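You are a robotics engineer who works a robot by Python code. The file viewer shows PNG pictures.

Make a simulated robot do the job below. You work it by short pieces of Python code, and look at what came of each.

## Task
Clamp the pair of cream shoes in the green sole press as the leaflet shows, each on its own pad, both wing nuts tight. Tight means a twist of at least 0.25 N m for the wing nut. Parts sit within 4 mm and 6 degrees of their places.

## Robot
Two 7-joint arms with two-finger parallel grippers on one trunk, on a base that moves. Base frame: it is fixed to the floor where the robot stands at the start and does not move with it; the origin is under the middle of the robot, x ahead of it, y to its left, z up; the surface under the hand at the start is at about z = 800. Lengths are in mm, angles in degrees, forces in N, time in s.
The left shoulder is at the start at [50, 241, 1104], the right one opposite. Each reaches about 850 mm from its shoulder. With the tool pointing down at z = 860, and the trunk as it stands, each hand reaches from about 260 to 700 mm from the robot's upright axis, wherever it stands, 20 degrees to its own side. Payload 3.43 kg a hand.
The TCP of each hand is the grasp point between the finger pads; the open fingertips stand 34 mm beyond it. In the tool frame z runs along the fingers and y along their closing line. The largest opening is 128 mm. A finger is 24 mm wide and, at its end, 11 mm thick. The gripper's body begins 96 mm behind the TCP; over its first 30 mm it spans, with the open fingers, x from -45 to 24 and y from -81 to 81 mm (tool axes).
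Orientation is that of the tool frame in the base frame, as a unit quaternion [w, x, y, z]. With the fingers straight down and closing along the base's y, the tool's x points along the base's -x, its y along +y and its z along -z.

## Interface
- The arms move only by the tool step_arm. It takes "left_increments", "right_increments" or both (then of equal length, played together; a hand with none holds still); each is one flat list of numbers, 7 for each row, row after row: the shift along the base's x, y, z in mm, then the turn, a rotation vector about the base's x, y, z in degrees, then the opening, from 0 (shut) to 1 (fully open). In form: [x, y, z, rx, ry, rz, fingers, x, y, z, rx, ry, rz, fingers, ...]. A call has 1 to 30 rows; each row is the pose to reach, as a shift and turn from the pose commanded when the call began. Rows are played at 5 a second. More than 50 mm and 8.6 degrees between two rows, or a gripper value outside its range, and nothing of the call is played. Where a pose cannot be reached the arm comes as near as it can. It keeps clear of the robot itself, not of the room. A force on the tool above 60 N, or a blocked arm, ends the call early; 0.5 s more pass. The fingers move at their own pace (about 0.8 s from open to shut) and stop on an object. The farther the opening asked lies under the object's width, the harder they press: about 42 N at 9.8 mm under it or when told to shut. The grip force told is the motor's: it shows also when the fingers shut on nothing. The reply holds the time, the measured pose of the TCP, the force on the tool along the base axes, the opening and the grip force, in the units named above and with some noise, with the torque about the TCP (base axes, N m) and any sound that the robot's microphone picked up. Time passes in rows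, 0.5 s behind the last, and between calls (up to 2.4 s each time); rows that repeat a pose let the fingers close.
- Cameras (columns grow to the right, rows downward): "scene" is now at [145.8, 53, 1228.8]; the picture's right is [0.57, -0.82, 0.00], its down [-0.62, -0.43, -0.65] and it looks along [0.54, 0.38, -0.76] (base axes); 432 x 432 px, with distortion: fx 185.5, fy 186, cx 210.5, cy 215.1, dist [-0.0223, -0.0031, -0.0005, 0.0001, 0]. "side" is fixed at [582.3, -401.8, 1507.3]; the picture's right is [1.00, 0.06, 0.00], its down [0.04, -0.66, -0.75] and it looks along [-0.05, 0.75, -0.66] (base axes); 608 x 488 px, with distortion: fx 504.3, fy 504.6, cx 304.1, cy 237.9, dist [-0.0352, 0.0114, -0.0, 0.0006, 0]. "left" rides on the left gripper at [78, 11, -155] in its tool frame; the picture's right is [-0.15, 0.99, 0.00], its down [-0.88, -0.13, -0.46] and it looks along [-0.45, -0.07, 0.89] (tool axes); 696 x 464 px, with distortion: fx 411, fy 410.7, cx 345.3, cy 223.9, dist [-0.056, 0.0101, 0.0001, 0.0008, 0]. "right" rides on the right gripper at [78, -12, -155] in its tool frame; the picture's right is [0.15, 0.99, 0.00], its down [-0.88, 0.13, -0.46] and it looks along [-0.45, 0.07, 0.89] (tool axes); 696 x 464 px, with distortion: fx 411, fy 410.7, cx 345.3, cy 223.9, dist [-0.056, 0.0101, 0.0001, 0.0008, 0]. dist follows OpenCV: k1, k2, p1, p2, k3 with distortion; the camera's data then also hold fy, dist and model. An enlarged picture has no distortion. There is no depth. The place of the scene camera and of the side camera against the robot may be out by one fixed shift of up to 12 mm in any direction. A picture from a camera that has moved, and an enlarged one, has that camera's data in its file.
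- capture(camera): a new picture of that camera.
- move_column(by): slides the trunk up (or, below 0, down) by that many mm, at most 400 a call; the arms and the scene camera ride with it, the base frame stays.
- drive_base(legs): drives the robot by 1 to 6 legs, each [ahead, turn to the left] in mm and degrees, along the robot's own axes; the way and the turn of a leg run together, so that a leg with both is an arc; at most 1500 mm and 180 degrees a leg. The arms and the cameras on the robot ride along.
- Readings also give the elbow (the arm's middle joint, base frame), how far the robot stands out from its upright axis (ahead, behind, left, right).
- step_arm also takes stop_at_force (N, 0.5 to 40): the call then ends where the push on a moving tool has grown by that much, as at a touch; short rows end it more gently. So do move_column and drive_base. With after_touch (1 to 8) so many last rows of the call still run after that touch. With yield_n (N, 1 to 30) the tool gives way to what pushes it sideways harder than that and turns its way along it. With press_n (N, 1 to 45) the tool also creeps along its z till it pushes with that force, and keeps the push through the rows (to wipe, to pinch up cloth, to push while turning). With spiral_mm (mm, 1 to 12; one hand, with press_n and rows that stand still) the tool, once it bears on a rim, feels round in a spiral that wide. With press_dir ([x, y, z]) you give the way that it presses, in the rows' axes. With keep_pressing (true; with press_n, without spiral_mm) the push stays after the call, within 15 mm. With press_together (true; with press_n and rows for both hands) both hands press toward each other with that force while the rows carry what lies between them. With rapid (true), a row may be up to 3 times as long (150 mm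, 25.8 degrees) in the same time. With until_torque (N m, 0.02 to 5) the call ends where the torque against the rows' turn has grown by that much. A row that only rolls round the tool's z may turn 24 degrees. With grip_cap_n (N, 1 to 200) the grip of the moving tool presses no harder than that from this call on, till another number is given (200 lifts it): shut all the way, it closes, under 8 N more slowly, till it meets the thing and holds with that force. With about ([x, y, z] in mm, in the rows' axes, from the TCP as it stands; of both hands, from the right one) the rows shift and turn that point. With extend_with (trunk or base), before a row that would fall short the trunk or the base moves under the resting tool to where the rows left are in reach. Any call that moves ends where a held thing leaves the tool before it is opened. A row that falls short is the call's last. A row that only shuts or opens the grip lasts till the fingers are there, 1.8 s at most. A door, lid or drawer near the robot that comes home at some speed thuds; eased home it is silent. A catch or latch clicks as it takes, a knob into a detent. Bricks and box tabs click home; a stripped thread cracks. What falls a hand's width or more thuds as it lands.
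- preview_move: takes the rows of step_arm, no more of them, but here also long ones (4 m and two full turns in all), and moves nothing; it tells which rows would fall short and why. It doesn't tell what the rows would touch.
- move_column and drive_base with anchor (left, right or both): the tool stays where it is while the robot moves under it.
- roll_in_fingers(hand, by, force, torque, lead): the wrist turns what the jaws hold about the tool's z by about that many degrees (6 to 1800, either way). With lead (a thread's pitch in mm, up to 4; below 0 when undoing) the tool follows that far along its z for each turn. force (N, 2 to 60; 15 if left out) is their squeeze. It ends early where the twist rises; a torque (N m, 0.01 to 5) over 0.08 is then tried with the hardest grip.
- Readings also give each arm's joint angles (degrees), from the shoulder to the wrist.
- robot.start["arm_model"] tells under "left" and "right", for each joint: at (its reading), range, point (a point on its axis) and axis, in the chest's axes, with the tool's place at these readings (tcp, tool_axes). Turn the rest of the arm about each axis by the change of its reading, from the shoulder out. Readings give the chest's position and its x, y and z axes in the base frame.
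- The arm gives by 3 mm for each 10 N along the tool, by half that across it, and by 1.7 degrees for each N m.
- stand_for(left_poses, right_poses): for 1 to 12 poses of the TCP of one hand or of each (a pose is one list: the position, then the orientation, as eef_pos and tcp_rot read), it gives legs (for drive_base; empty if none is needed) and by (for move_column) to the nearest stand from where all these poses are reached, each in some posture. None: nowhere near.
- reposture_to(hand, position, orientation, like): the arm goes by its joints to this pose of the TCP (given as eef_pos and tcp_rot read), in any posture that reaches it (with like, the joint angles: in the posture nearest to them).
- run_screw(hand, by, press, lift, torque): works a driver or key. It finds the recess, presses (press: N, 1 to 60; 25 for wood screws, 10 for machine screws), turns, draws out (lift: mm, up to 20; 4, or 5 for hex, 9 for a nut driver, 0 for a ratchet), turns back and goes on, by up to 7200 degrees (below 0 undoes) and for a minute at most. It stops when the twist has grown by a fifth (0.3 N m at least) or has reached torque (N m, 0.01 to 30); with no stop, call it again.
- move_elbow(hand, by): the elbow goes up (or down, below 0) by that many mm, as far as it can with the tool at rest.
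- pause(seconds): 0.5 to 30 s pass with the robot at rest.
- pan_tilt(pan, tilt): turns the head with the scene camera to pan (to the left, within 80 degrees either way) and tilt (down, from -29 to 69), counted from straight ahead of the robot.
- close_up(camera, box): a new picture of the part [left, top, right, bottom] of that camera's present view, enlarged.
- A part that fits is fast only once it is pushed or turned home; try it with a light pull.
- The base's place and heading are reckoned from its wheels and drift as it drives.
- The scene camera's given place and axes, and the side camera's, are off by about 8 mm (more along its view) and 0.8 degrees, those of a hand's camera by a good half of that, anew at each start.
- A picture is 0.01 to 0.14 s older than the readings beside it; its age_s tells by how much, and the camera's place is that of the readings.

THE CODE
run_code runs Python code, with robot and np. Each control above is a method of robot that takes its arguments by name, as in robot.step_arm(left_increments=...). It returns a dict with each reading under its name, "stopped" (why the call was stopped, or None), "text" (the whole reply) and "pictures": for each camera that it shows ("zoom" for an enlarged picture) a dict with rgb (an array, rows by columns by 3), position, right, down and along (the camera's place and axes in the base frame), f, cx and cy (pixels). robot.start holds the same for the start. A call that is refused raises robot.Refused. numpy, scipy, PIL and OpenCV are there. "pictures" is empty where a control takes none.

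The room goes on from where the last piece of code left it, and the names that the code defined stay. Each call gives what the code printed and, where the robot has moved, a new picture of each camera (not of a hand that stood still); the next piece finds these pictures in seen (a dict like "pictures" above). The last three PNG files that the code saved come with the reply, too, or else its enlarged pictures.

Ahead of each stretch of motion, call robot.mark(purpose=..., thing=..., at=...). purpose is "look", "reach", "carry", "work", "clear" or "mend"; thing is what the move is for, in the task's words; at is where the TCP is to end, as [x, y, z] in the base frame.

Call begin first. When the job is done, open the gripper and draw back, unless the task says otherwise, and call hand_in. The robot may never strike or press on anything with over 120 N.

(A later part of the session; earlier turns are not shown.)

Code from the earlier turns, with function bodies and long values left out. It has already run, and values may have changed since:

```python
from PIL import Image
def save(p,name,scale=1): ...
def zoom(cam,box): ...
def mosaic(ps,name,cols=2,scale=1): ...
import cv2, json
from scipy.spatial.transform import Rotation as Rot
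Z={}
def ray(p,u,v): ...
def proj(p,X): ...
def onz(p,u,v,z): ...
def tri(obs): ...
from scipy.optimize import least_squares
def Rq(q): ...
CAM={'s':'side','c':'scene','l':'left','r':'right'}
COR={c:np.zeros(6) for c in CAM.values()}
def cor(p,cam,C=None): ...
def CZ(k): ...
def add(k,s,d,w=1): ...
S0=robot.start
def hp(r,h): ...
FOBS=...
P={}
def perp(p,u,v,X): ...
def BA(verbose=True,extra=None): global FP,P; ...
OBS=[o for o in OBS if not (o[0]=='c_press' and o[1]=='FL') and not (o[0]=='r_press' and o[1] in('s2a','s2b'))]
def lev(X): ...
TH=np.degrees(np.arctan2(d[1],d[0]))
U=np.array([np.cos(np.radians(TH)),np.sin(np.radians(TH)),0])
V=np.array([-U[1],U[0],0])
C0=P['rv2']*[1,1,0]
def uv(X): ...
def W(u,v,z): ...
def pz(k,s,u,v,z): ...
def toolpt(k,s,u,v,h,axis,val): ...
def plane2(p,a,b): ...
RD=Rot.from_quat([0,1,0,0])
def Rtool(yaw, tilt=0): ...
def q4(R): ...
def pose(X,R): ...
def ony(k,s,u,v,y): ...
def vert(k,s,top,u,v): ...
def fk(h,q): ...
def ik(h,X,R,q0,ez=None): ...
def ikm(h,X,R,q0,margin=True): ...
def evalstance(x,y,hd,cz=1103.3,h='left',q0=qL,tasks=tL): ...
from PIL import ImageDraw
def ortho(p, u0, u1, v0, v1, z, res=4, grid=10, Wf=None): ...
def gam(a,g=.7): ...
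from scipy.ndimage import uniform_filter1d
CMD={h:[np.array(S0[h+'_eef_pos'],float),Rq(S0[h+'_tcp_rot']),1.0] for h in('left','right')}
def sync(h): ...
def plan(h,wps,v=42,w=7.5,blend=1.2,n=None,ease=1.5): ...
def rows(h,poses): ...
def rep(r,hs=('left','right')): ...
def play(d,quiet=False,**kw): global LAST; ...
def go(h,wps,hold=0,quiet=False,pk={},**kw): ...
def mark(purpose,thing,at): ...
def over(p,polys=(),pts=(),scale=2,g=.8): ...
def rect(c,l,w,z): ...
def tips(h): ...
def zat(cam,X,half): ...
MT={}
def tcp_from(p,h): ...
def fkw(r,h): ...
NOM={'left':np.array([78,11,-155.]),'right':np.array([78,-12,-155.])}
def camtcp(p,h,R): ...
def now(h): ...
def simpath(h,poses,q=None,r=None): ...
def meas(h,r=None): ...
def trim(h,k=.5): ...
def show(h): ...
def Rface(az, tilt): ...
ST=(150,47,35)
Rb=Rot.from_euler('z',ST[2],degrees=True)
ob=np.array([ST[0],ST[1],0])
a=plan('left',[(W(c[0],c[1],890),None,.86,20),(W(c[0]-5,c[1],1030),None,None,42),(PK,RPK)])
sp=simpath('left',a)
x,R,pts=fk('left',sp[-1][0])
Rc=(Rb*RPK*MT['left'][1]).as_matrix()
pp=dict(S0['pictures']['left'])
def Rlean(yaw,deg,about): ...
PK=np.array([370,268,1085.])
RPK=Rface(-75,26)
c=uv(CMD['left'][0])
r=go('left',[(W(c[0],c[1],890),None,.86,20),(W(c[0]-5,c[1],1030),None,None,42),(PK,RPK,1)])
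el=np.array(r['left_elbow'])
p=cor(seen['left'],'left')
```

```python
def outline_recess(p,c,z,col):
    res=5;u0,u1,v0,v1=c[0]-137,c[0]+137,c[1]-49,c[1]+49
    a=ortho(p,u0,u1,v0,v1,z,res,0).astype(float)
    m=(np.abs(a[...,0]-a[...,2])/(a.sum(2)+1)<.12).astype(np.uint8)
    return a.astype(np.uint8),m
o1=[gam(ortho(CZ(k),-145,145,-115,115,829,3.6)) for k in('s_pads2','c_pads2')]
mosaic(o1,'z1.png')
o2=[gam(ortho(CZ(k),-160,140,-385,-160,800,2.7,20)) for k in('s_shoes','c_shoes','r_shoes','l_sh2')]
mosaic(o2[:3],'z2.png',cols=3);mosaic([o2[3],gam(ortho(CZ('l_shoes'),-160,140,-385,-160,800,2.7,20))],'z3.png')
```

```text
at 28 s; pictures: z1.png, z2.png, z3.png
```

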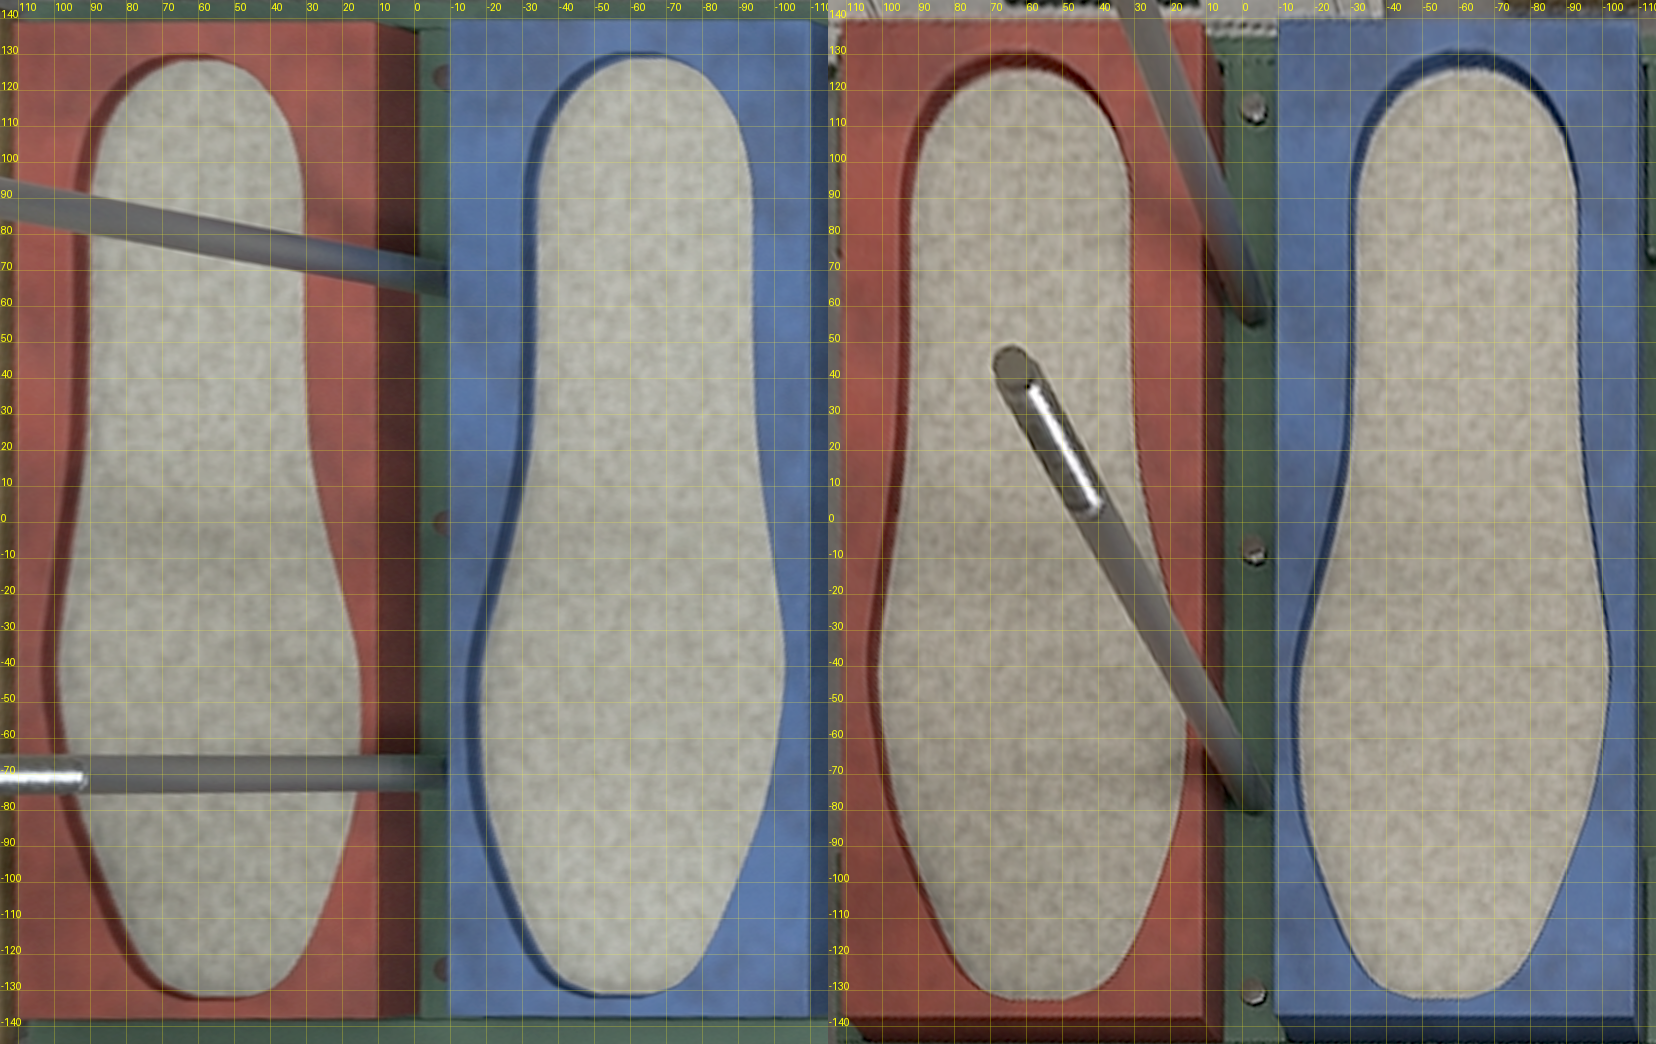

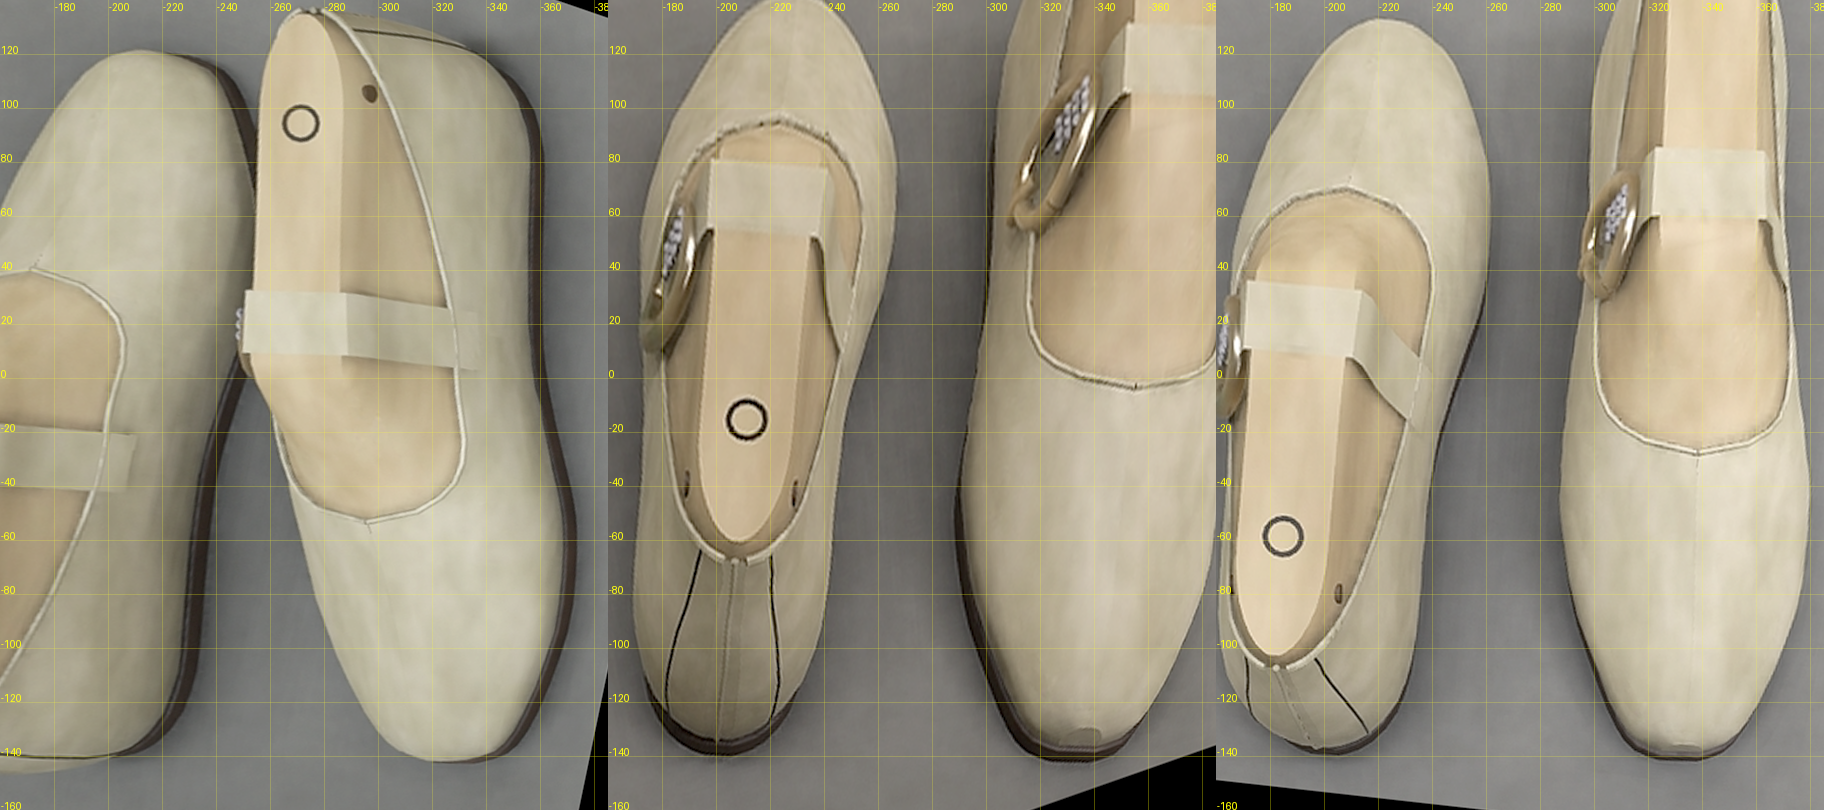

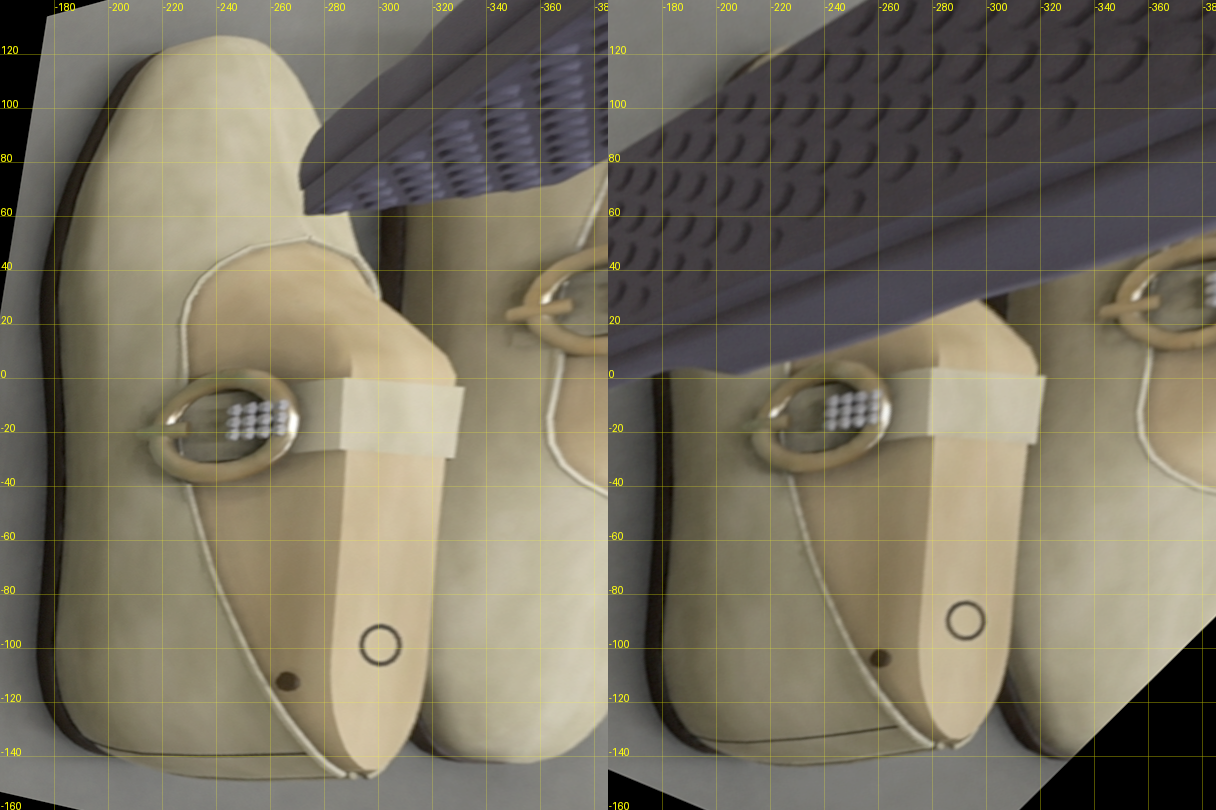

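```python
from scipy.spatial import cKDTree
from scipy import ndimage as ndi
res=5
a=ortho(CZ('s_pads2'),-137,137,-109,-12,829,res,0).astype(float);a=cv2.GaussianBlur(a,(0,0),1.2)
fl=((a[...,2]-a[...,0])<22);lab,n=ndi.label(fl);fl=ndi.binary_fill_holes(lab==lab[a.shape[0]//2,a.shape[1]//2])
# the top edge of the recess = floor mask united with itself moved by the wall's parallax
cpos=uv(CZ('s_pads2')['position']);DEP=3.7
cn=max(cv2.findContours(fl.astype(np.uint8),cv2.RETR_EXTERNAL,cv2.CHAIN_APPROX_NONE)[0],key=len)[:,0].astype(float)
Q=np.c_[137-(cn[:,1]+.5)/res,-12-(cn[:,0]+.5)/res]
Q2=Q+(Q-cpos[:2])*DEP/(cpos[2]-829)
m=np.zeros((1400,560),np.uint8)
for q in(Q,Q2): cv2.fillPoly(m,[np.round(np.c_[(-5-q[:,1])*res-.5,(140-q[:,0])*res-.5]).astype(np.int32)],1)
cn=max(cv2.findContours(m,cv2.RETR_EXTERNAL,cv2.CHAIN_APPROX_NONE)[0],key=len)[:,0].astype(float)
REC=uniform_filter1d(np.c_[140-(cn[:,1]+.5)/res,-5-(cn[:,0]+.5)/res],15,axis=0,mode='wrap')
RECB=REC;RECR=REC*[1,-1]+[-.5,.8]
im1=over(CZ('c_pads2'),[[W(*q,829) for q in R_[::12]] for R_ in(RECB,RECR)],[],2.2)
def sole_edge(k):
    a=ortho(CZ(k),-150,130,-385,-165,800,res,0).astype(float);a=cv2.GaussianBlur(a,(0,0),1.5);g=a.mean(2);ye=(a[...,0]-a[...,2])/(g+1)
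    dark=g<{'s':42,'c':40,'r':48,'l':38}[k[0]];dark=ndi.binary_opening(dark,iterations=2)
    cream=ndi.binary_dilation((ye>.13)&(g>55),iterations=5)
    table=(np.abs(ye)<.07)&(g>50)&~cream
    e=dark&~ndi.binary_erosion(dark)&ndi.binary_dilation(table,iterations=6)&~cream
    y,x=np.nonzero(e);return np.c_[130-(y+.5)/res,-165-(x+.5)/res]
E={k:sole_edge(k) for k in('s_shoes','c_shoes','r_shoes','l_sh2','l_shoes')}
import matplotlib;matplotlib.use('Agg');import matplotlib.pyplot as plt
plt.figure(figsize=(9,10))
for k,e in E.items(): plt.plot(-e[:,1],e[:,0],'.',ms=1,label=k)
plt.legend();plt.axis('equal');plt.grid();plt.savefig('z2.png');plt.close();Image.fromarray(im1).save('z1.png')
```

```text
Traceback (most recent call last):
  File "code33", line 26, in <module>
    import matplotlib;matplotlib.use('Agg');import matplotlib.pyplot as plt
    ^^^^^^^^^^^^^^^^^
ModuleNotFoundError: No module named 'matplotlib'
at 28 s; pictures: none, as the robot has not moved
```

```python
def scat(sets,u0,u1,v0,v1,res=3.5):
    im=Image.new('RGB',(int((v1-v0)*res),int((u1-u0)*res)),'white');d=ImageDraw.Draw(im)
    for a in np.arange(np.ceil(u0/20)*20,u1,20): y=(u1-a)*res;d.line([0,y,im.width,y],fill=(225,225,225));d.text((1,y),'%d'%a,fill=0)
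    for a in np.arange(np.ceil(v0/20)*20,v1,20): x=(v1-a)*res;d.line([x,0,x,im.height],fill=(225,225,225));d.text((x,1),'%d'%a,fill=0)
    for s,c in zip(sets,['red','green','blue','orange','purple','black']):
        for q in s: d.point(((v1-q[1])*res,(u1-q[0])*res),fill=c)
    return np.array(im)
mosaic([scat(E.values(),-150,130,-385,-165),im1],'z1.png')
```

```text
at 28 s; pictures: z1.png
```

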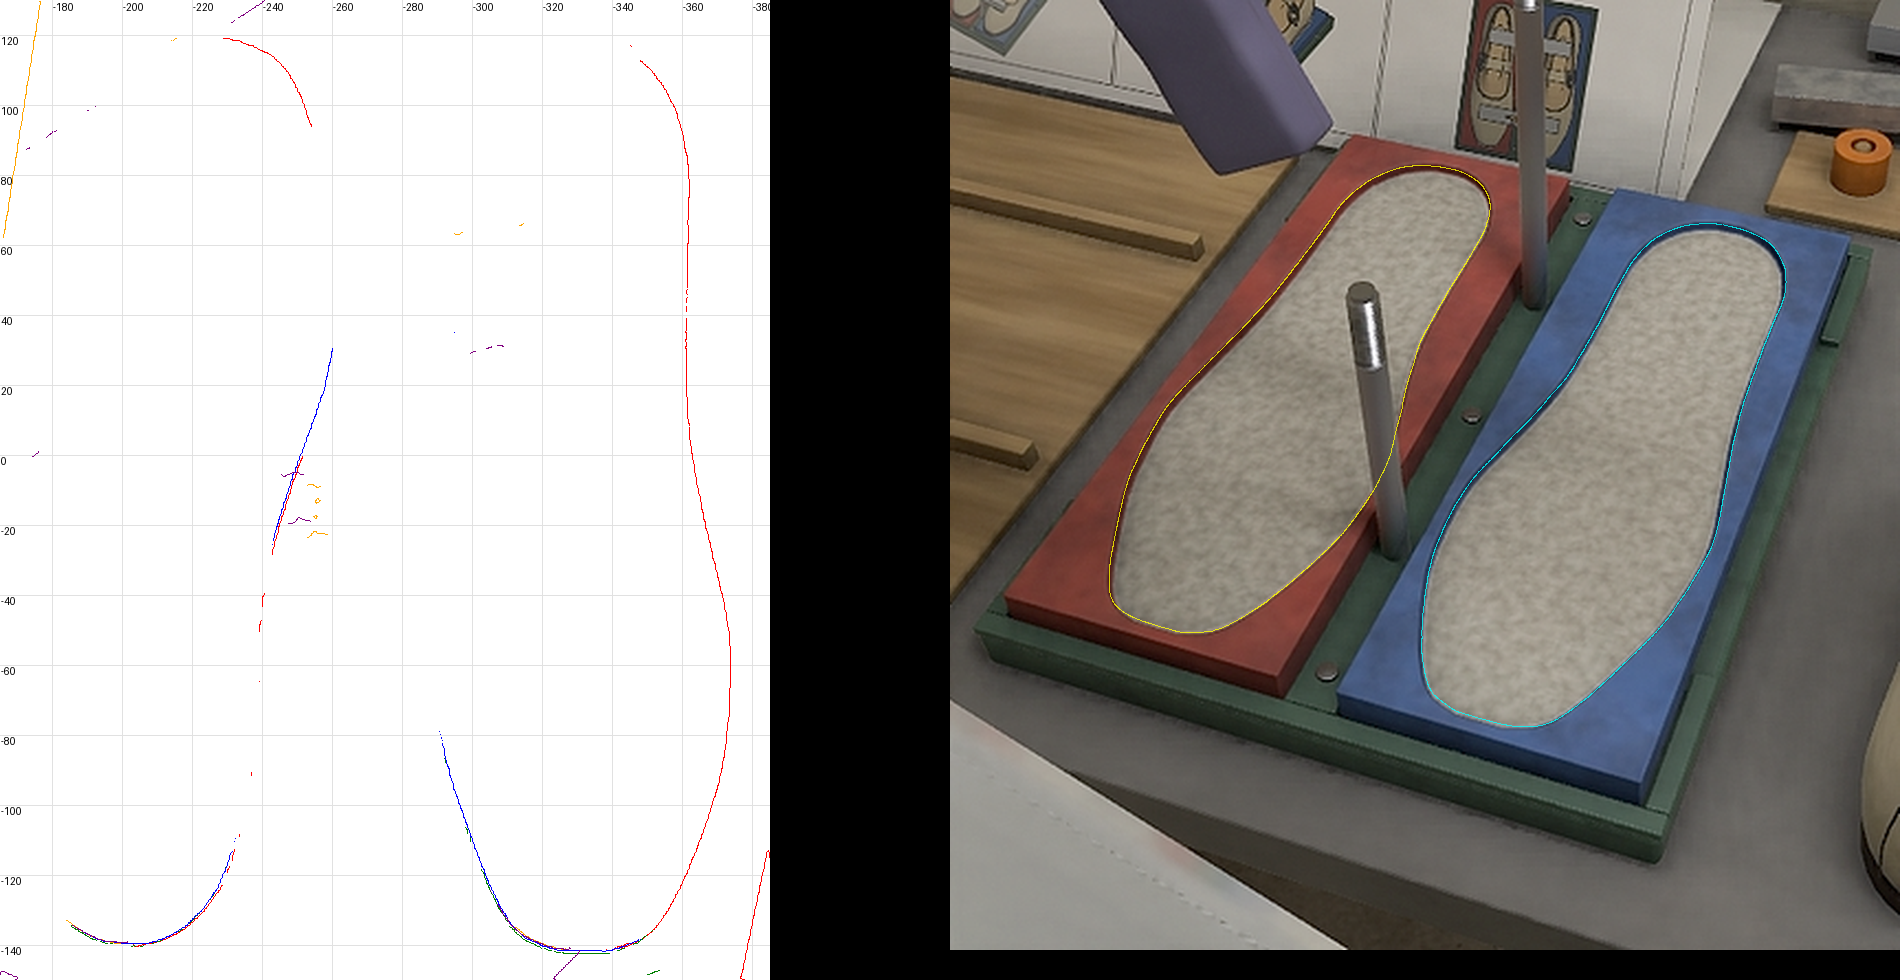

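```python
al=np.concatenate([E[k] for k in('s_shoes','c_shoes','r_shoes')])
EA=al[(al[:,1]>-270)][::4];EB=al[(al[:,1]<-280)&(al[:,1]>-376)&~((al[:,0]>30)&(al[:,1]>-320))&(al[:,0]>-145)&~((al[:,0]<-110)&(al[:,1]<-370))][::4]
EA=np.r_[EA,np.repeat([[-100.7,-173.7],[-60,-175.6],[-19,-175.6],[21.5,-174.8],[60,-179.6],[80.7,-186.7],[100,-197]],20,0)]
def T2(t,Q):
    c,s=np.cos(np.radians(t[2])),np.sin(np.radians(t[2]));return np.array(Q)[...,:2]@np.array([[c,s],[-s,c]])+t[:2]
def sd(R_,Q):
    tr=cKDTree(R_);d,i=tr.query(Q);tg=np.roll(R_,-3,0)-np.roll(R_,3,0);n=np.c_[-tg[:,1],tg[:,0]];n/=np.linalg.norm(n,axis=1)[:,None]
    if np.mean(np.sum(n*(R_-R_.mean(0)),1))>0:n=-n
    return np.sum((Q-R_[i])*n[i],1)
cA,cB=uv(P['c1']),uv(P['c2']);vA,vB=uv(P['v1']),uv(P['v2'])
def f(x):
    a,b=x[:3],x[3:6]
    mir=np.r_[(T2(a,cA-cA*[1,1,0])*[1,-1]+[-.5,.8]-T2(b,cB-cB*[1,1,0])),(T2(a,vA-cA)*[1,-1]+[-.5,.8]-T2(b,vB-cB))]*4
    return np.r_[sd(RECB,T2(a,EA-cA[:2]))-x[6],sd(RECR,T2(b,EB-cB[:2]))-x[6],mir]
s=least_squares(f,[85,-62,186,85,62,0,1.5],loss='soft_l1',f_scale=.5);TA,TB=s.x[:3],s.x[3:6];print(s.x,np.std(s.fun),s.fun[-4:]/4)
print('vamp',T2(TA,vA-cA),T2(TB,vB-cB))
mosaic([scat([RECB,RECR,T2(TA,EA-cA[:2]),T2(TB,EB-cB[:2])],-140,140,-110,110)],'z1.png')
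def inA(X): X=uv(X);return np.r_[T2(TA,X[:2]-cA[:2])*[1,-1],X[2]-800]   # shoe A as placed, mirrored to the red side
def inB(X): X=uv(X);return np.r_[T2(TB,X[:2]-cB[:2]),X[2]-800]
for n in('s1a','s1b','s1c','s1d'):print(n,inA(P[n]))
for n in('s2a','s2b','s2c','s2d'):print(n,inB(P[n]))
def T(*obs): return tri([(CZ(k),(u+.5)/s-.5,(v+.5)/s-.5) for k,s,u,v in obs])
for nm,obs in [('A hole in',[('s_shoes',2,186,232),('c_shoes',2.5,374,625),('r_shoes',2,877,245)]),('A hole out',[('l_sh2',2,263,464),('c_shoes',2.5,245,580),('l_shoes',2,261,244)]),
 ('A strap/topline in rear',[('s_shoes',2,442,305),('r_shoes',2,804,440)]),('A strap/topline in front',[('s_shoes',2,518,305),('r_shoes',2,793,498)]),
 ('A buckle tongue',[('l_sh2',2,642,232),('c_shoes',2.5,230,455),('r_shoes',2,1018,425)]),('A buckle top',[('l_sh2',2,655,418),('r_shoes',2,1002,540)])]:
    X,e=T(*obs);print(nm,inA(X),e)
# topline by curve matching: inner side (side view vs right view), outer side (left view vs head view)
def curve(k1,s1,pts1,k2,s2,pts2):
    pts2=np.array(pts2,float);D=np.concatenate([np.linspace(a,b,40) for a,b in zip(pts2,pts2[1:])]);out=[]
    for u,v in pts1:
        c=[T((k1,s1,u,v),(k2,s2,*q)) for q in D[::2]];X,e=min(c,key=lambda a:a[1][0]);out.append((inA(X).round(1),e[0]))
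    return out
for o in curve('s_shoes',2,[(150,235),(200,252),(260,273),(320,289),(380,300),(440,305)],'r_shoes',2,[(905,170),(880,205),(858,252),(838,308),(820,370),(804,440),(793,498),(788,560)]):print('in',o)
for o in curve('l_sh2',2,[(250,440),(330,398),(400,367),(480,336),(555,310)],'c_shoes',2.5,[(247,645),(236,615),(231,585),(232,550),(236,510),(242,470)]):print('out',o)
```

```text
[ 84.5  -61.82 184.46  83.87  62.87   1.69   1.07] 0.46523115397113357 [ 0.13 -0.24  0.63 -1.15]
vamp [-42.84 -57.32] [-43.97  59.27]
s1a [29.88 45.36 92.79]
s1b [10.19 44.44 91.92]
s1c [29.99 77.54 92.4 ]
s1d [10.07 77.97 91.86]
s2a [ 9.7  45.54 91.83]
s2b [29.61 45.93 92.2 ]
s2c [10.   78.92 91.94]
s2d [29.94 78.82 91.48]
A hole in [96.89 46.01 81.78] [0.1, 0.2, 0.3]
A hole out [96.81 78.13 82.56] [0.2, 0.1, 0.1]
A strap/topline in rear [30.34 32.85 56.47] [0.4, 0.4]
A strap/topline in front [10.13 30.83 54.96] [0.2, 0.2]
A buckle tongue [22.51 96.71 43.78] [3.5, 1.5, 4.2]
A buckle top [18.21 84.47 87.83] [4.8, 4.8]
in (array([106.8,  46.5,  81.3]), 0.1)
in (array([93.7, 42.3, 77.4]), 0.0)
in (array([78.9, 40.7, 67.7]), 0.1)
in (array([63.1, 38.1, 61.8]), 0.1)
in (array([47.4, 36.1, 56.6]), 0.1)
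in (array([31.1, 33.5, 55.2]), 0.0)
out (array([98.9, 79.9, 77.8]), 0.0)
out (array([82.8, 83.3, 71.4]), 0.0)
out (array([68.9, 85.5, 66.3]), 0.1)
out (array([52.9, 87.8, 61.7]), 0.1)
out (array([38. , 89.4, 56.9]), 0.6)
at 28 s; pictures: z1.png
```

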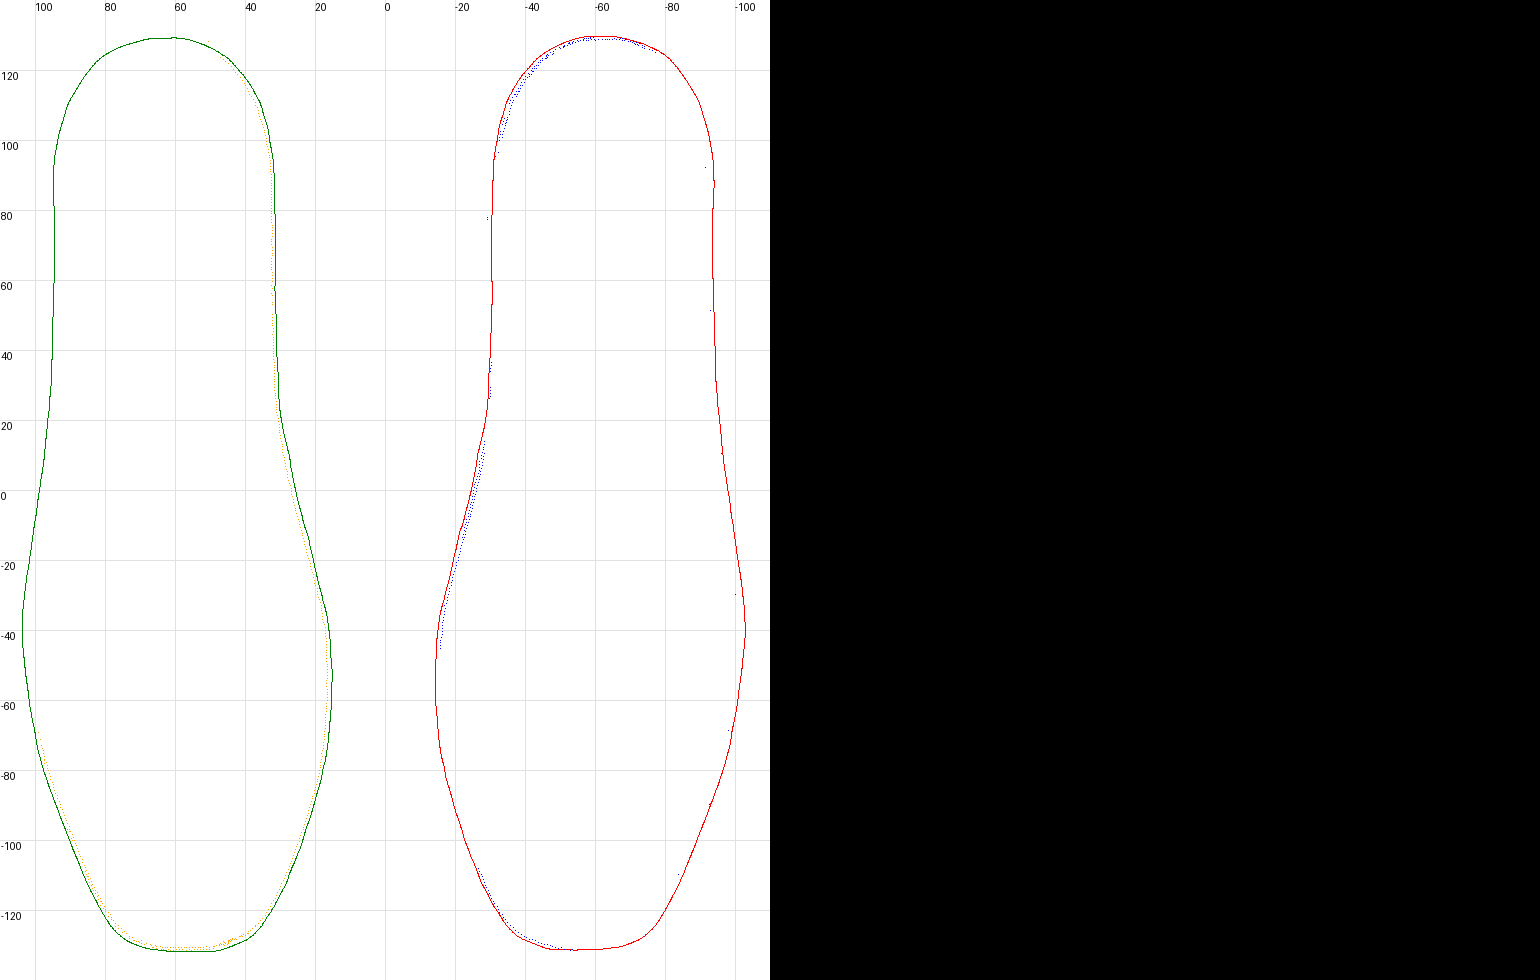

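```python
mark('clear','left elbow, away from the wall',PK)
r=robot.move_elbow(hand='left',by=130);LAST=r;rep(r,['left']);print(r['stands out'])
el=np.array(r['left_elbow']);print('elbow after drive',uv(ob+Rb.apply(el)))
```

```text
t 29.6 stopped: None
left uv [ -98.81  -26.33 1083.1 ] rot(u,v,z) [-19.95 -20.5  -87.64] w 127.9 grip 0.0 F [0.3, 0.1, 0.7] M [0.02, -0.04, -0.01] 
   q [2.6, 131.2, 9.8, 112.8, 153.9, -68.9, -56.2] elbow [-347.  251. 1310.] off [-1.2 -1.2 -1.9] [ 0.21 -0.14  0.55]
[449.0, 280.0, 545.0, 330.0]
elbow after drive [-474.82  280.04 1310.5 ]
at 30 s; pictures: scene, side
```

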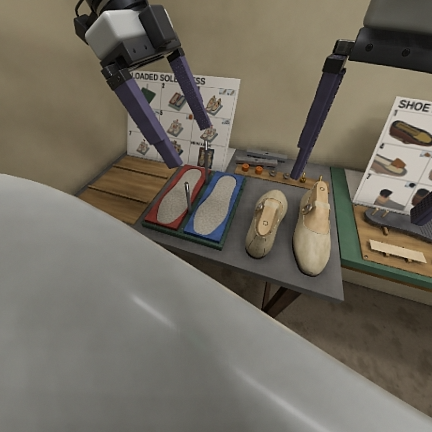

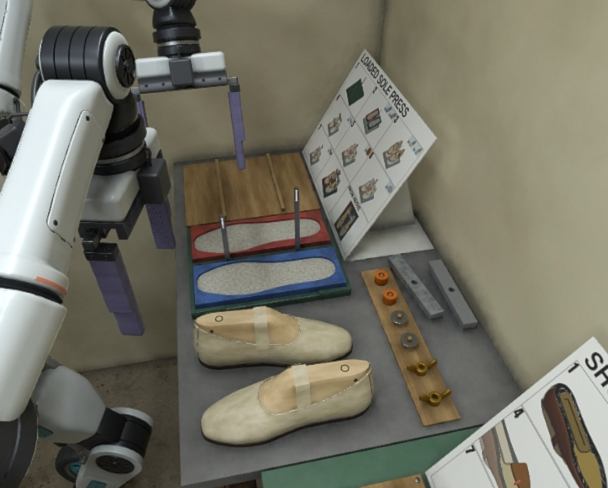

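```python
mark('reach','cream shoes and press parts',ob+Rb.apply([373,1,1098]))
r=robot.drive_base(legs=[[160,35]]);LAST=r;rep(r);print(r['robot x, y, heading'],r['chest position'],r['chest axes'],r['head pan, tilt'])
```

```text
t 31.8 stopped: None
left uv [-119.05  198.09 1085.2 ] rot(u,v,z) [-11.83 -24.09 -52.7 ] w 127.9 grip 0.1 F [-0.5, -0.6, -0.1] M [-0.01, 0.0, 0.0] 
   q [2.5, 131.1, 10.1, 112.8, 153.7, -69.0, -56.0] elbow [-482.  280. 1313.] off [-78.1 210.6   0.2] [ 0.26 -0.18 36.23]
right uv [ -19.4   -46.38 1097.9 ] rot(u,v,z) [ 0.11 -0.01 20.94] w 127.8 grip 0.1 F [-0.2, 0.4, -0.3] M [-0.01, -0.01, 0.01] 
   q [106.7, 8.1, -66.6, 88.6, -72.4, 115.1, -92.0] elbow [  51. -308. 1201.] off [ 77.9 266.6   0.1] [ 0.12 -0.   35.86]
[147.6, 43.3, 35.8] [148.9, 47.0, 1105.1] [[0.8112, 0.5848, -0.0002], [-0.5848, 0.8112, 0.0], [0.0001, 0.0001, 1.0]] [35.0, 49.1]
at 32 s; pictures: scene, right, left, side
```

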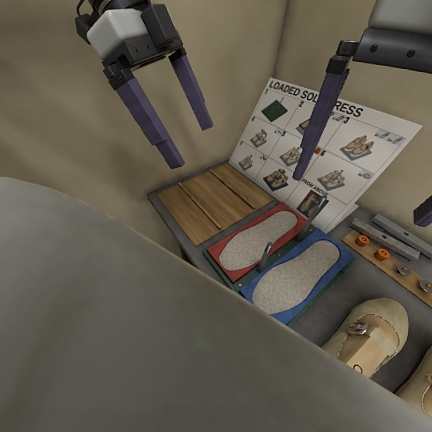

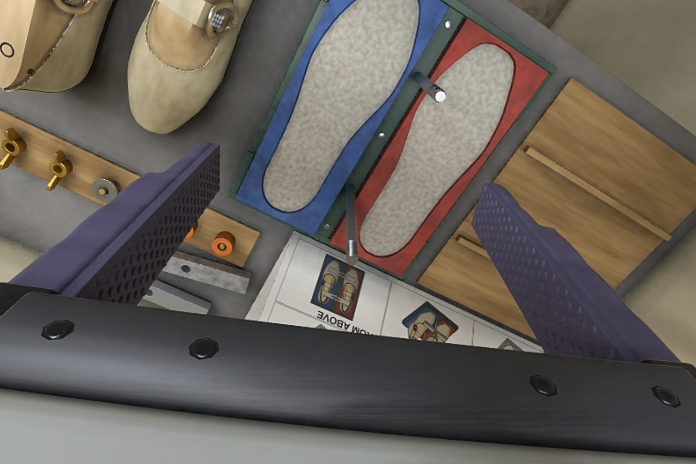

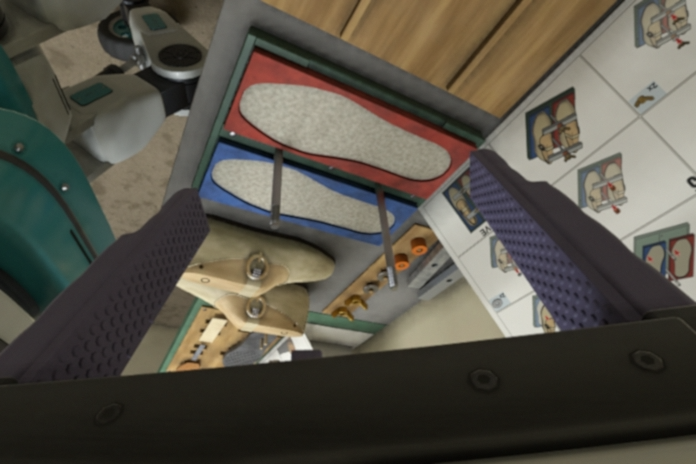

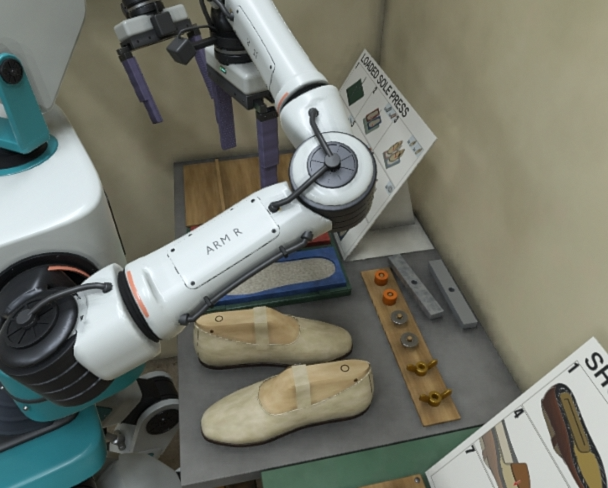

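```python
mark('look','sole press and parts',LAST['right_eef_pos'])
r=robot.pan_tilt(pan=-6,tilt=50);LAST=r
sync('right');sync('left')
PU={n:uv(X) for n,X in P.items()}
def patches(cam,names,half,tag,pts=None,size=330):
    ims=[];pts=pts or {}
    base=cor(robot.capture(camera=cam)['pictures'][cam],cam)
    for n in names:
        X=pts[n] if n in pts else W(*PU[n]);k=cam[0] if cam!='scene' else 'c';k='%s_%s_%s'%(k,tag,n)
        u,v=proj(base,X)[0];H,Wd=base['rgb'].shape[:2];hv=half*H/Wd
        u=np.clip(u,half,Wd-half);v=np.clip(v,hv,H-hv);Z[k]=zoom(cam,[float(u-half),float(v-hv),float(u+half),float(v+hv)])
        p=CZ(k);a,b=proj(p,X)[0];x0,y0=int(round(a))-size//4,int(round(b))-size//4
        im=Image.fromarray(gam(p['rgb'],.8)).crop((x0,y0,x0+size//2,y0+size//2)).resize((size//2*2,size//2*2),Image.BICUBIC);d=ImageDraw.Draw(im)
        d.text((3,3),n,fill=(255,255,0));cx,cy=(a-x0+.5)*2-.5,(b-y0+.5)*2-.5;d.line([cx-4,cy,cx+4,cy],fill='red');d.line([cx,cy-4,cx,cy+4],fill='red')
        PATCH[k]=(x0,y0);ims.append(np.array(im))
    return ims
PATCH={}
nr=['rv1','rv2','rv3','st1','st2','sp1','w2','c2','h1','NL']
mosaic(patches('right',nr,58,'a',size=300),'z1.png',cols=5)
nc=['rv1','rv3','st1','st2','sp1','sp2','w1','w2','c2','h2']
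mosaic(patches('scene',nc,36,'a',size=300),'z2.png',cols=5)
nl=['rv1','st1','st2','c1','sp1']
mosaic(patches('left',nl,58,'a',size=300),'z3.png',cols=5)
```

```text
at 33 s; pictures: scene, side, z1.png, z2.png, z3.png
```

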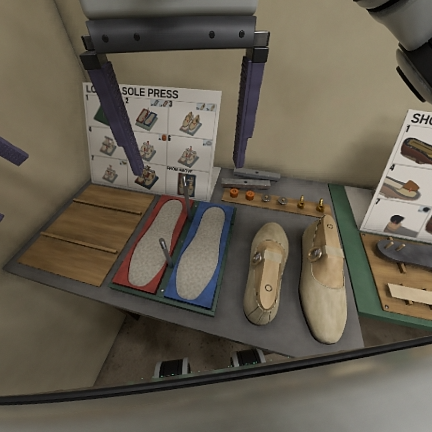

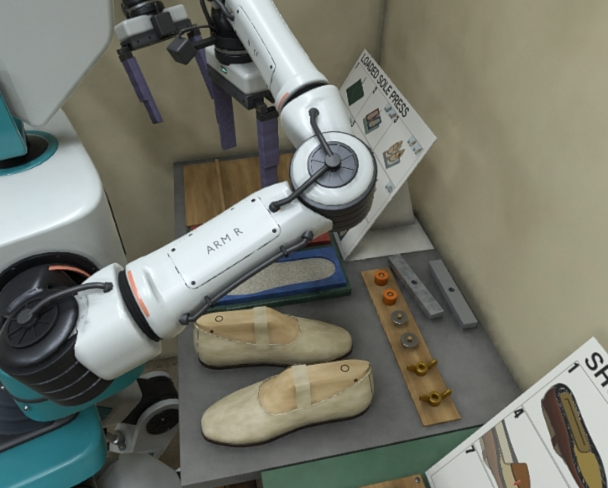

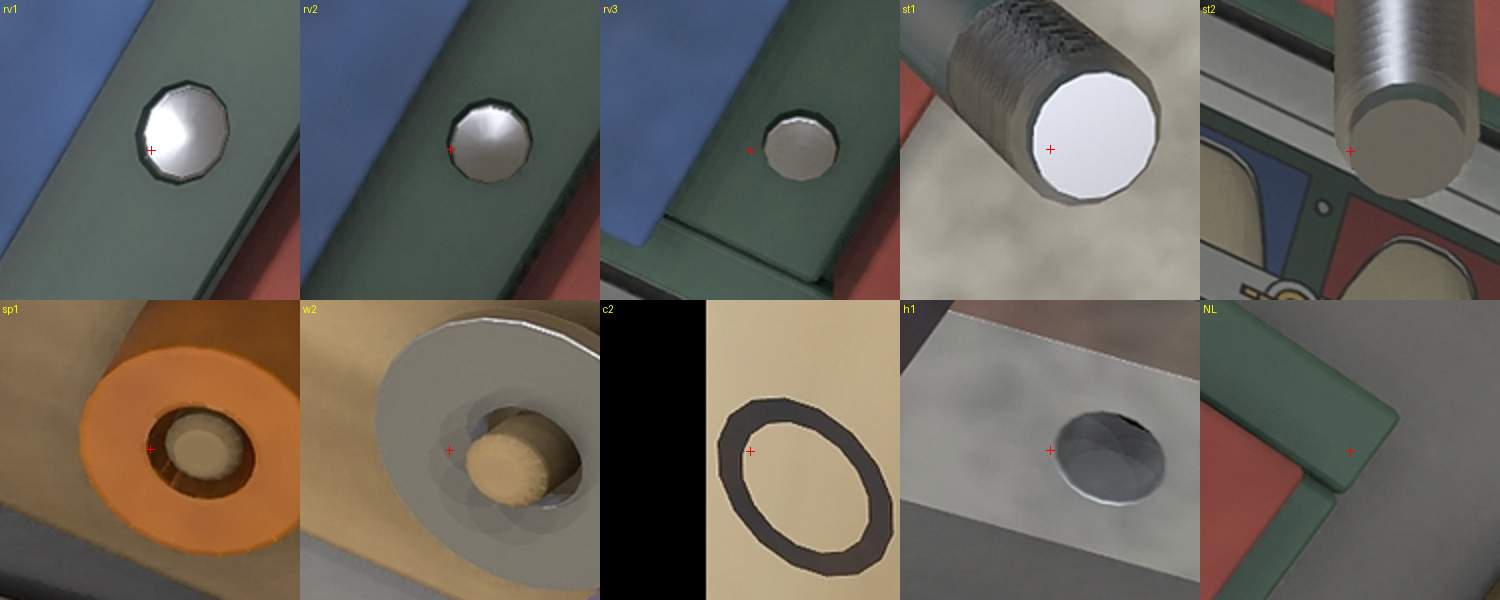

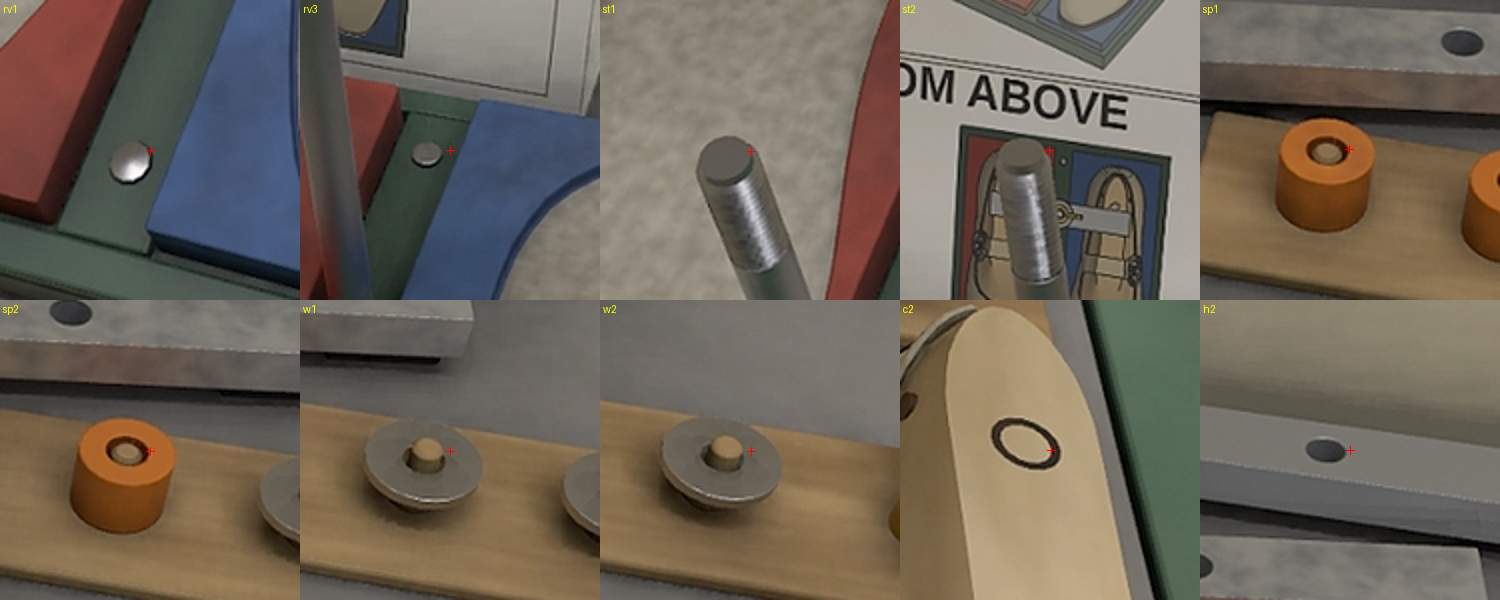

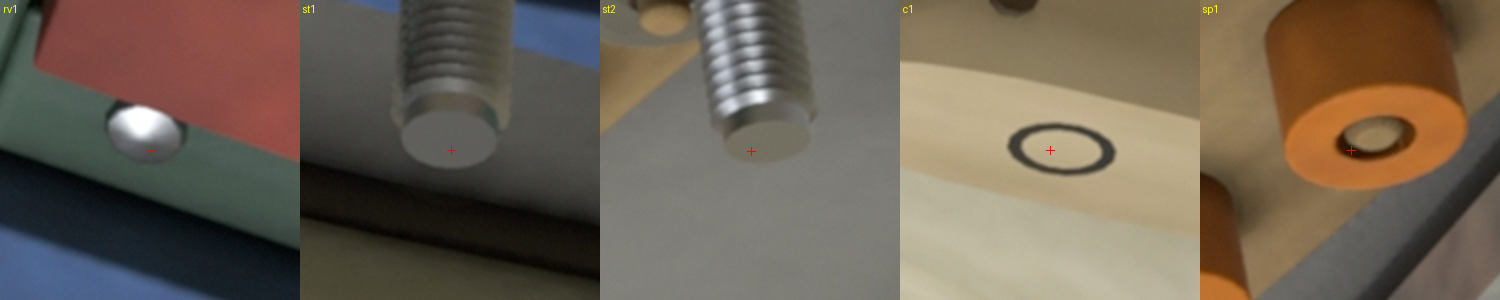

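```python
def addp(tag,cam,d):
    for n,(a,b) in d.items():
        k='%s_%s_%s'%(cam,tag,n);x0,y0=PATCH[k];OBS.append((k,n,(a+.5)/2-.5+x0,(b+.5)/2-.5+y0,1.3))
addp('a','r',dict(rv1=(186,133),rv2=(190,143),rv3=(200,148),st1=(195,135),st2=(207,148),sp1=(203,149),w2=(205,165),c2=(205,187),h1=(210,158),NL=(199,117)))
addp('a','c',dict(rv1=(129,160),rv3=(126,152),st1=(125,158),st2=(121,154),sp1=(126,152),sp2=(126,152),w1=(127,146),w2=(126,146),c2=(126,144),h2=(125,151)))
addp('a','l',dict(rv1=(146,134),st1=(150,139),st2=(167,142),c1=(161,149),sp1=(174,135)))
def vid(k):
    t=k.split('_');return t[0]+(t[1] if len(t)>2 else '0')
VW={} # per view noise: world shift + world rotvec about the camera
COR['scene2']=COR['scene'].copy();ODO=np.zeros(6);PIV=np.array([150,47,0.])
P0={n:X.copy() for n,X in P.items()}
def BA2():
    global ODO,FP
    names=sorted({o[1] for o in OBS if len({vid(q[0]) for q in OBS if q[1]==o[1]})>1});cams=list(COR)
    views=sorted({vid(o[0]) for o in OBS if o[0][0] in'lr'})
    camof=lambda k:('scene2' if k[0]=='c' and vid(k)[1]!='0' else CAM[k[0]])
    loc=lambda k,u,v:np.c_[Z[k]['right'],Z[k]['down'],Z[k]['along']].T@ray(Z[k],u,v)[1]
    OO=[(k,names.index(n),loc(k,u,v),w) for k,n,u,v,w in OBS if n in names];FF=[(k,h,sx,sy,loc(k,u,v)) for k,h,sx,sy,u,v in FOBS]
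    rk={vid(o[0]):o[0] for o in OBS};nc=6*len(cams);nv=6*len(views)
    x0=np.r_[np.concatenate([COR[c] for c in cams]),np.concatenate([VW.get(v,np.zeros(6)) for v in views]),ODO,FP,np.ravel([P0[n] for n in names])]
    def f(x):
        C={c:x[6*i:6*i+6] for i,c in enumerate(cams)};Vn={v:x[nc+6*i:nc+6*i+6] for i,v in enumerate(views)};od=x[nc+nv:nc+nv+6];fp=x[nc+nv+6:nc+nv+9];X=x[nc+nv+9:].reshape(-1,3)
        Ro=Rot.from_rotvec(od[3:],degrees=True).as_matrix();pc={};pf={}
        for v,k in rk.items():
            q=cor(Z[k],camof(k),C);o,R=q['position'],np.c_[q['right'],q['down'],q['along']];pf[v]=(o,R)
            if v in Vn: o=o+Vn[v][:3];R=Rot.from_rotvec(Vn[v][3:],degrees=True).as_matrix()@R
            if v[1]!='0' and v[0]!='s': o=Ro@(o-PIV)+PIV+od[:3];R=Ro@R
            pc[v]=(o,R)
        def e(oR,Xw,d):
            Y=oR[1].T@(Xw-oR[0]);return (Y[:2]-d[:2]/d[2]*Y[2])*d[2]
        r=[e(pc[vid(k)],X[i],d)*w/.4 for k,i,d,w in OO]
        for k,h,sx,sy,d in FF:
            Xf=h[0]+h[1].apply([sx*fp[0],sy*(h[2]/2+fp[1]),fp[2]])
            r.append(e(pf[vid(k)],Xf,d)/(.2 if k[0] in'lr' else .8))
        for c in cams:
            s=(3,.35) if c in('left','right') else (7,.6);r.append(np.r_[C[c][:3]/s[0],C[c][3:]/s[1]])
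        r.append((C['scene2'][3:]-C['scene'][3:])/.1)
        for v in views: r.append(Vn[v]/[.8,.8,.8,.15,.15,.15])
        r.append(od/[6,6,1,.05,.05,1]);r.append((fp-[12,.5,34])/.7);r.append(np.array(lev(dict(zip(names,X)))))
        return np.concatenate(r)
    s=least_squares(f,x0,loss='soft_l1',x_scale='jac',max_nfev=25);x=s.x
    for i,c in enumerate(cams):COR[c]=x[6*i:6*i+6]
    for i,v in enumerate(views):VW[v]=x[nc+6*i:nc+6*i+6]
    ODO=x[nc+nv:nc+nv+6];FP=x[nc+nv+6:nc+nv+9];P0.update(dict(zip(names,x[nc+nv+9:].reshape(-1,3))))
    r=f(x);print(COR,'\n',VW,'\nodo',ODO,FP,'rms',np.sqrt(np.mean(r**2)))
    for j,(k,i,d,w) in enumerate(OO):
        if np.hypot(*r[2*j:2*j+2])*.4/w>.6: print('  res',k,names[i],r[2*j:2*j+2]*.4/w)
OLD=(C0.copy(),U.copy(),V.copy(),TH,{c:v.copy() for c,v in COR.items()})
BA2()
def o2n(X): return Rot.from_rotvec(ODO[3:],degrees=True).inv().apply(np.array(X)-PIV-ODO[:3])+PIV
def setmap():
    global P,TH,U,V,C0,PU
    P={n:o2n(X) for n,X in P0.items()};d=P['rv3']-P['rv1'];TH=np.degrees(np.arctan2(d[1],d[0]))
    U=np.array([np.cos(np.radians(TH)),np.sin(np.radians(TH)),0]);V=np.array([-U[1],U[0],0]);C0=P['rv2']*[1,1,0]
    old=PU;PU={n:uv(X) for n,X in P.items()};print('TH',TH,C0,{n:(PU[n]-old[n]).round(1).tolist() for n in('rv1','rv3','st1','st2','c1','c2','sp1','w2','h2')})
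setmap()
_cor=cor
def corn(p,cam):
    q=_cor(p,'scene2' if cam=='scene' else cam)
    if cam=='side':
        Ri=Rot.from_rotvec(ODO[3:],degrees=True).inv();q['position']=o2n(q['position'])
        for k in('right','down','along'):q[k]=Ri.apply(q[k])
    if cam=='left' and 'la' in VW:
        Ri=Rot.from_rotvec(VW['la'][3:],degrees=True);q['position']=q['position']+VW['la'][:3]
        for k in('right','down','along'):q[k]=Ri.apply(q[k])
    return q
def CZ(k): return corn(Z[k],CAM[k[0]])
def zat(cam,X,half):
    p=corn(robot.capture(camera=cam)['pictures'][cam],cam);u,v=proj(p,X)[0];H,Wd=p['rgb'].shape[:2];hv=half*H/Wd
    u=np.clip(u,half,Wd-half);v=np.clip(v,hv,H-hv)
    return zoom(cam,[float(u-half),float(v-hv),float(u+half),float(v+hv)])
```

```text
{'side': array([-3.57,  5.44,  0.03,  0.12,  0.18,  0.27]), 'scene': array([-6.16, 13.47, -3.88, -0.13,  0.22,  0.77]), 'left': array([ 4.8 ,  1.5 ,  5.54,  0.42,  0.32, -0.34]), 'right': array([-2.51,  2.62, -1.21, -0.05, -0.1 ,  0.02]), 'scene2': array([-4.5 , 13.15, -3.4 , -0.1 ,  0.25,  0.77])} 
 {'l0': array([0.02, 0.32, 0.18, 0.02, 0.05, 0.07]), 'la': array([ 0.07, -0.25, -0.47, -0.02,  0.05,  0.06]), 'r0': array([ 0.22, -0.13,  0.34,  0.05,  0.04,  0.03]), 'ra': array([ 0.02,  0.26,  0.19,  0.02, -0.13, -0.01])} 
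odo [-0.29  0.52 -0.4  -0.01 -0.02 -0.52] [11.82  1.19 33.98] rms 0.581379482691515
  res s_press NL [-0.12  0.93]
  res s_press FL [-0.11  0.79]
  res l_press NR [-0.93 -0.  ]
  res l_press FR [0.   0.71]
  res r_press s1b [-0.67 -0.01]
  res r_press v1 [0.34 0.59]
  res c_press st2 [ 0.19 -0.61]
  res s_shoes v1 [-0.28  0.77]
  res c_pads rFL [0.79 0.12]
  res c_pads rNR [-0.46 -0.47]
  res c_a_w1 w1 [-0.08  0.65]
TH 15.322811620296942 [455.72 319.69   0.  ] {'rv1': [-0.2, 0.0, 0.0], 'rv3': [0.1, 0.0, -0.0], 'st1': [-0.0, -0.0, 0.2], 'st2': [0.0, -0.0, 0.2], 'c1': [-0.2, -0.2, 0.4], 'c2': [-0.1, -0.3, 0.3], 'sp1': [-0.3, -0.2, -0.2], 'w2': [-0.1, -0.2, 0.1], 'h2': [-0.1, -0.1, -0.3]}
at 33 s; pictures: none, as the robot has not moved
```

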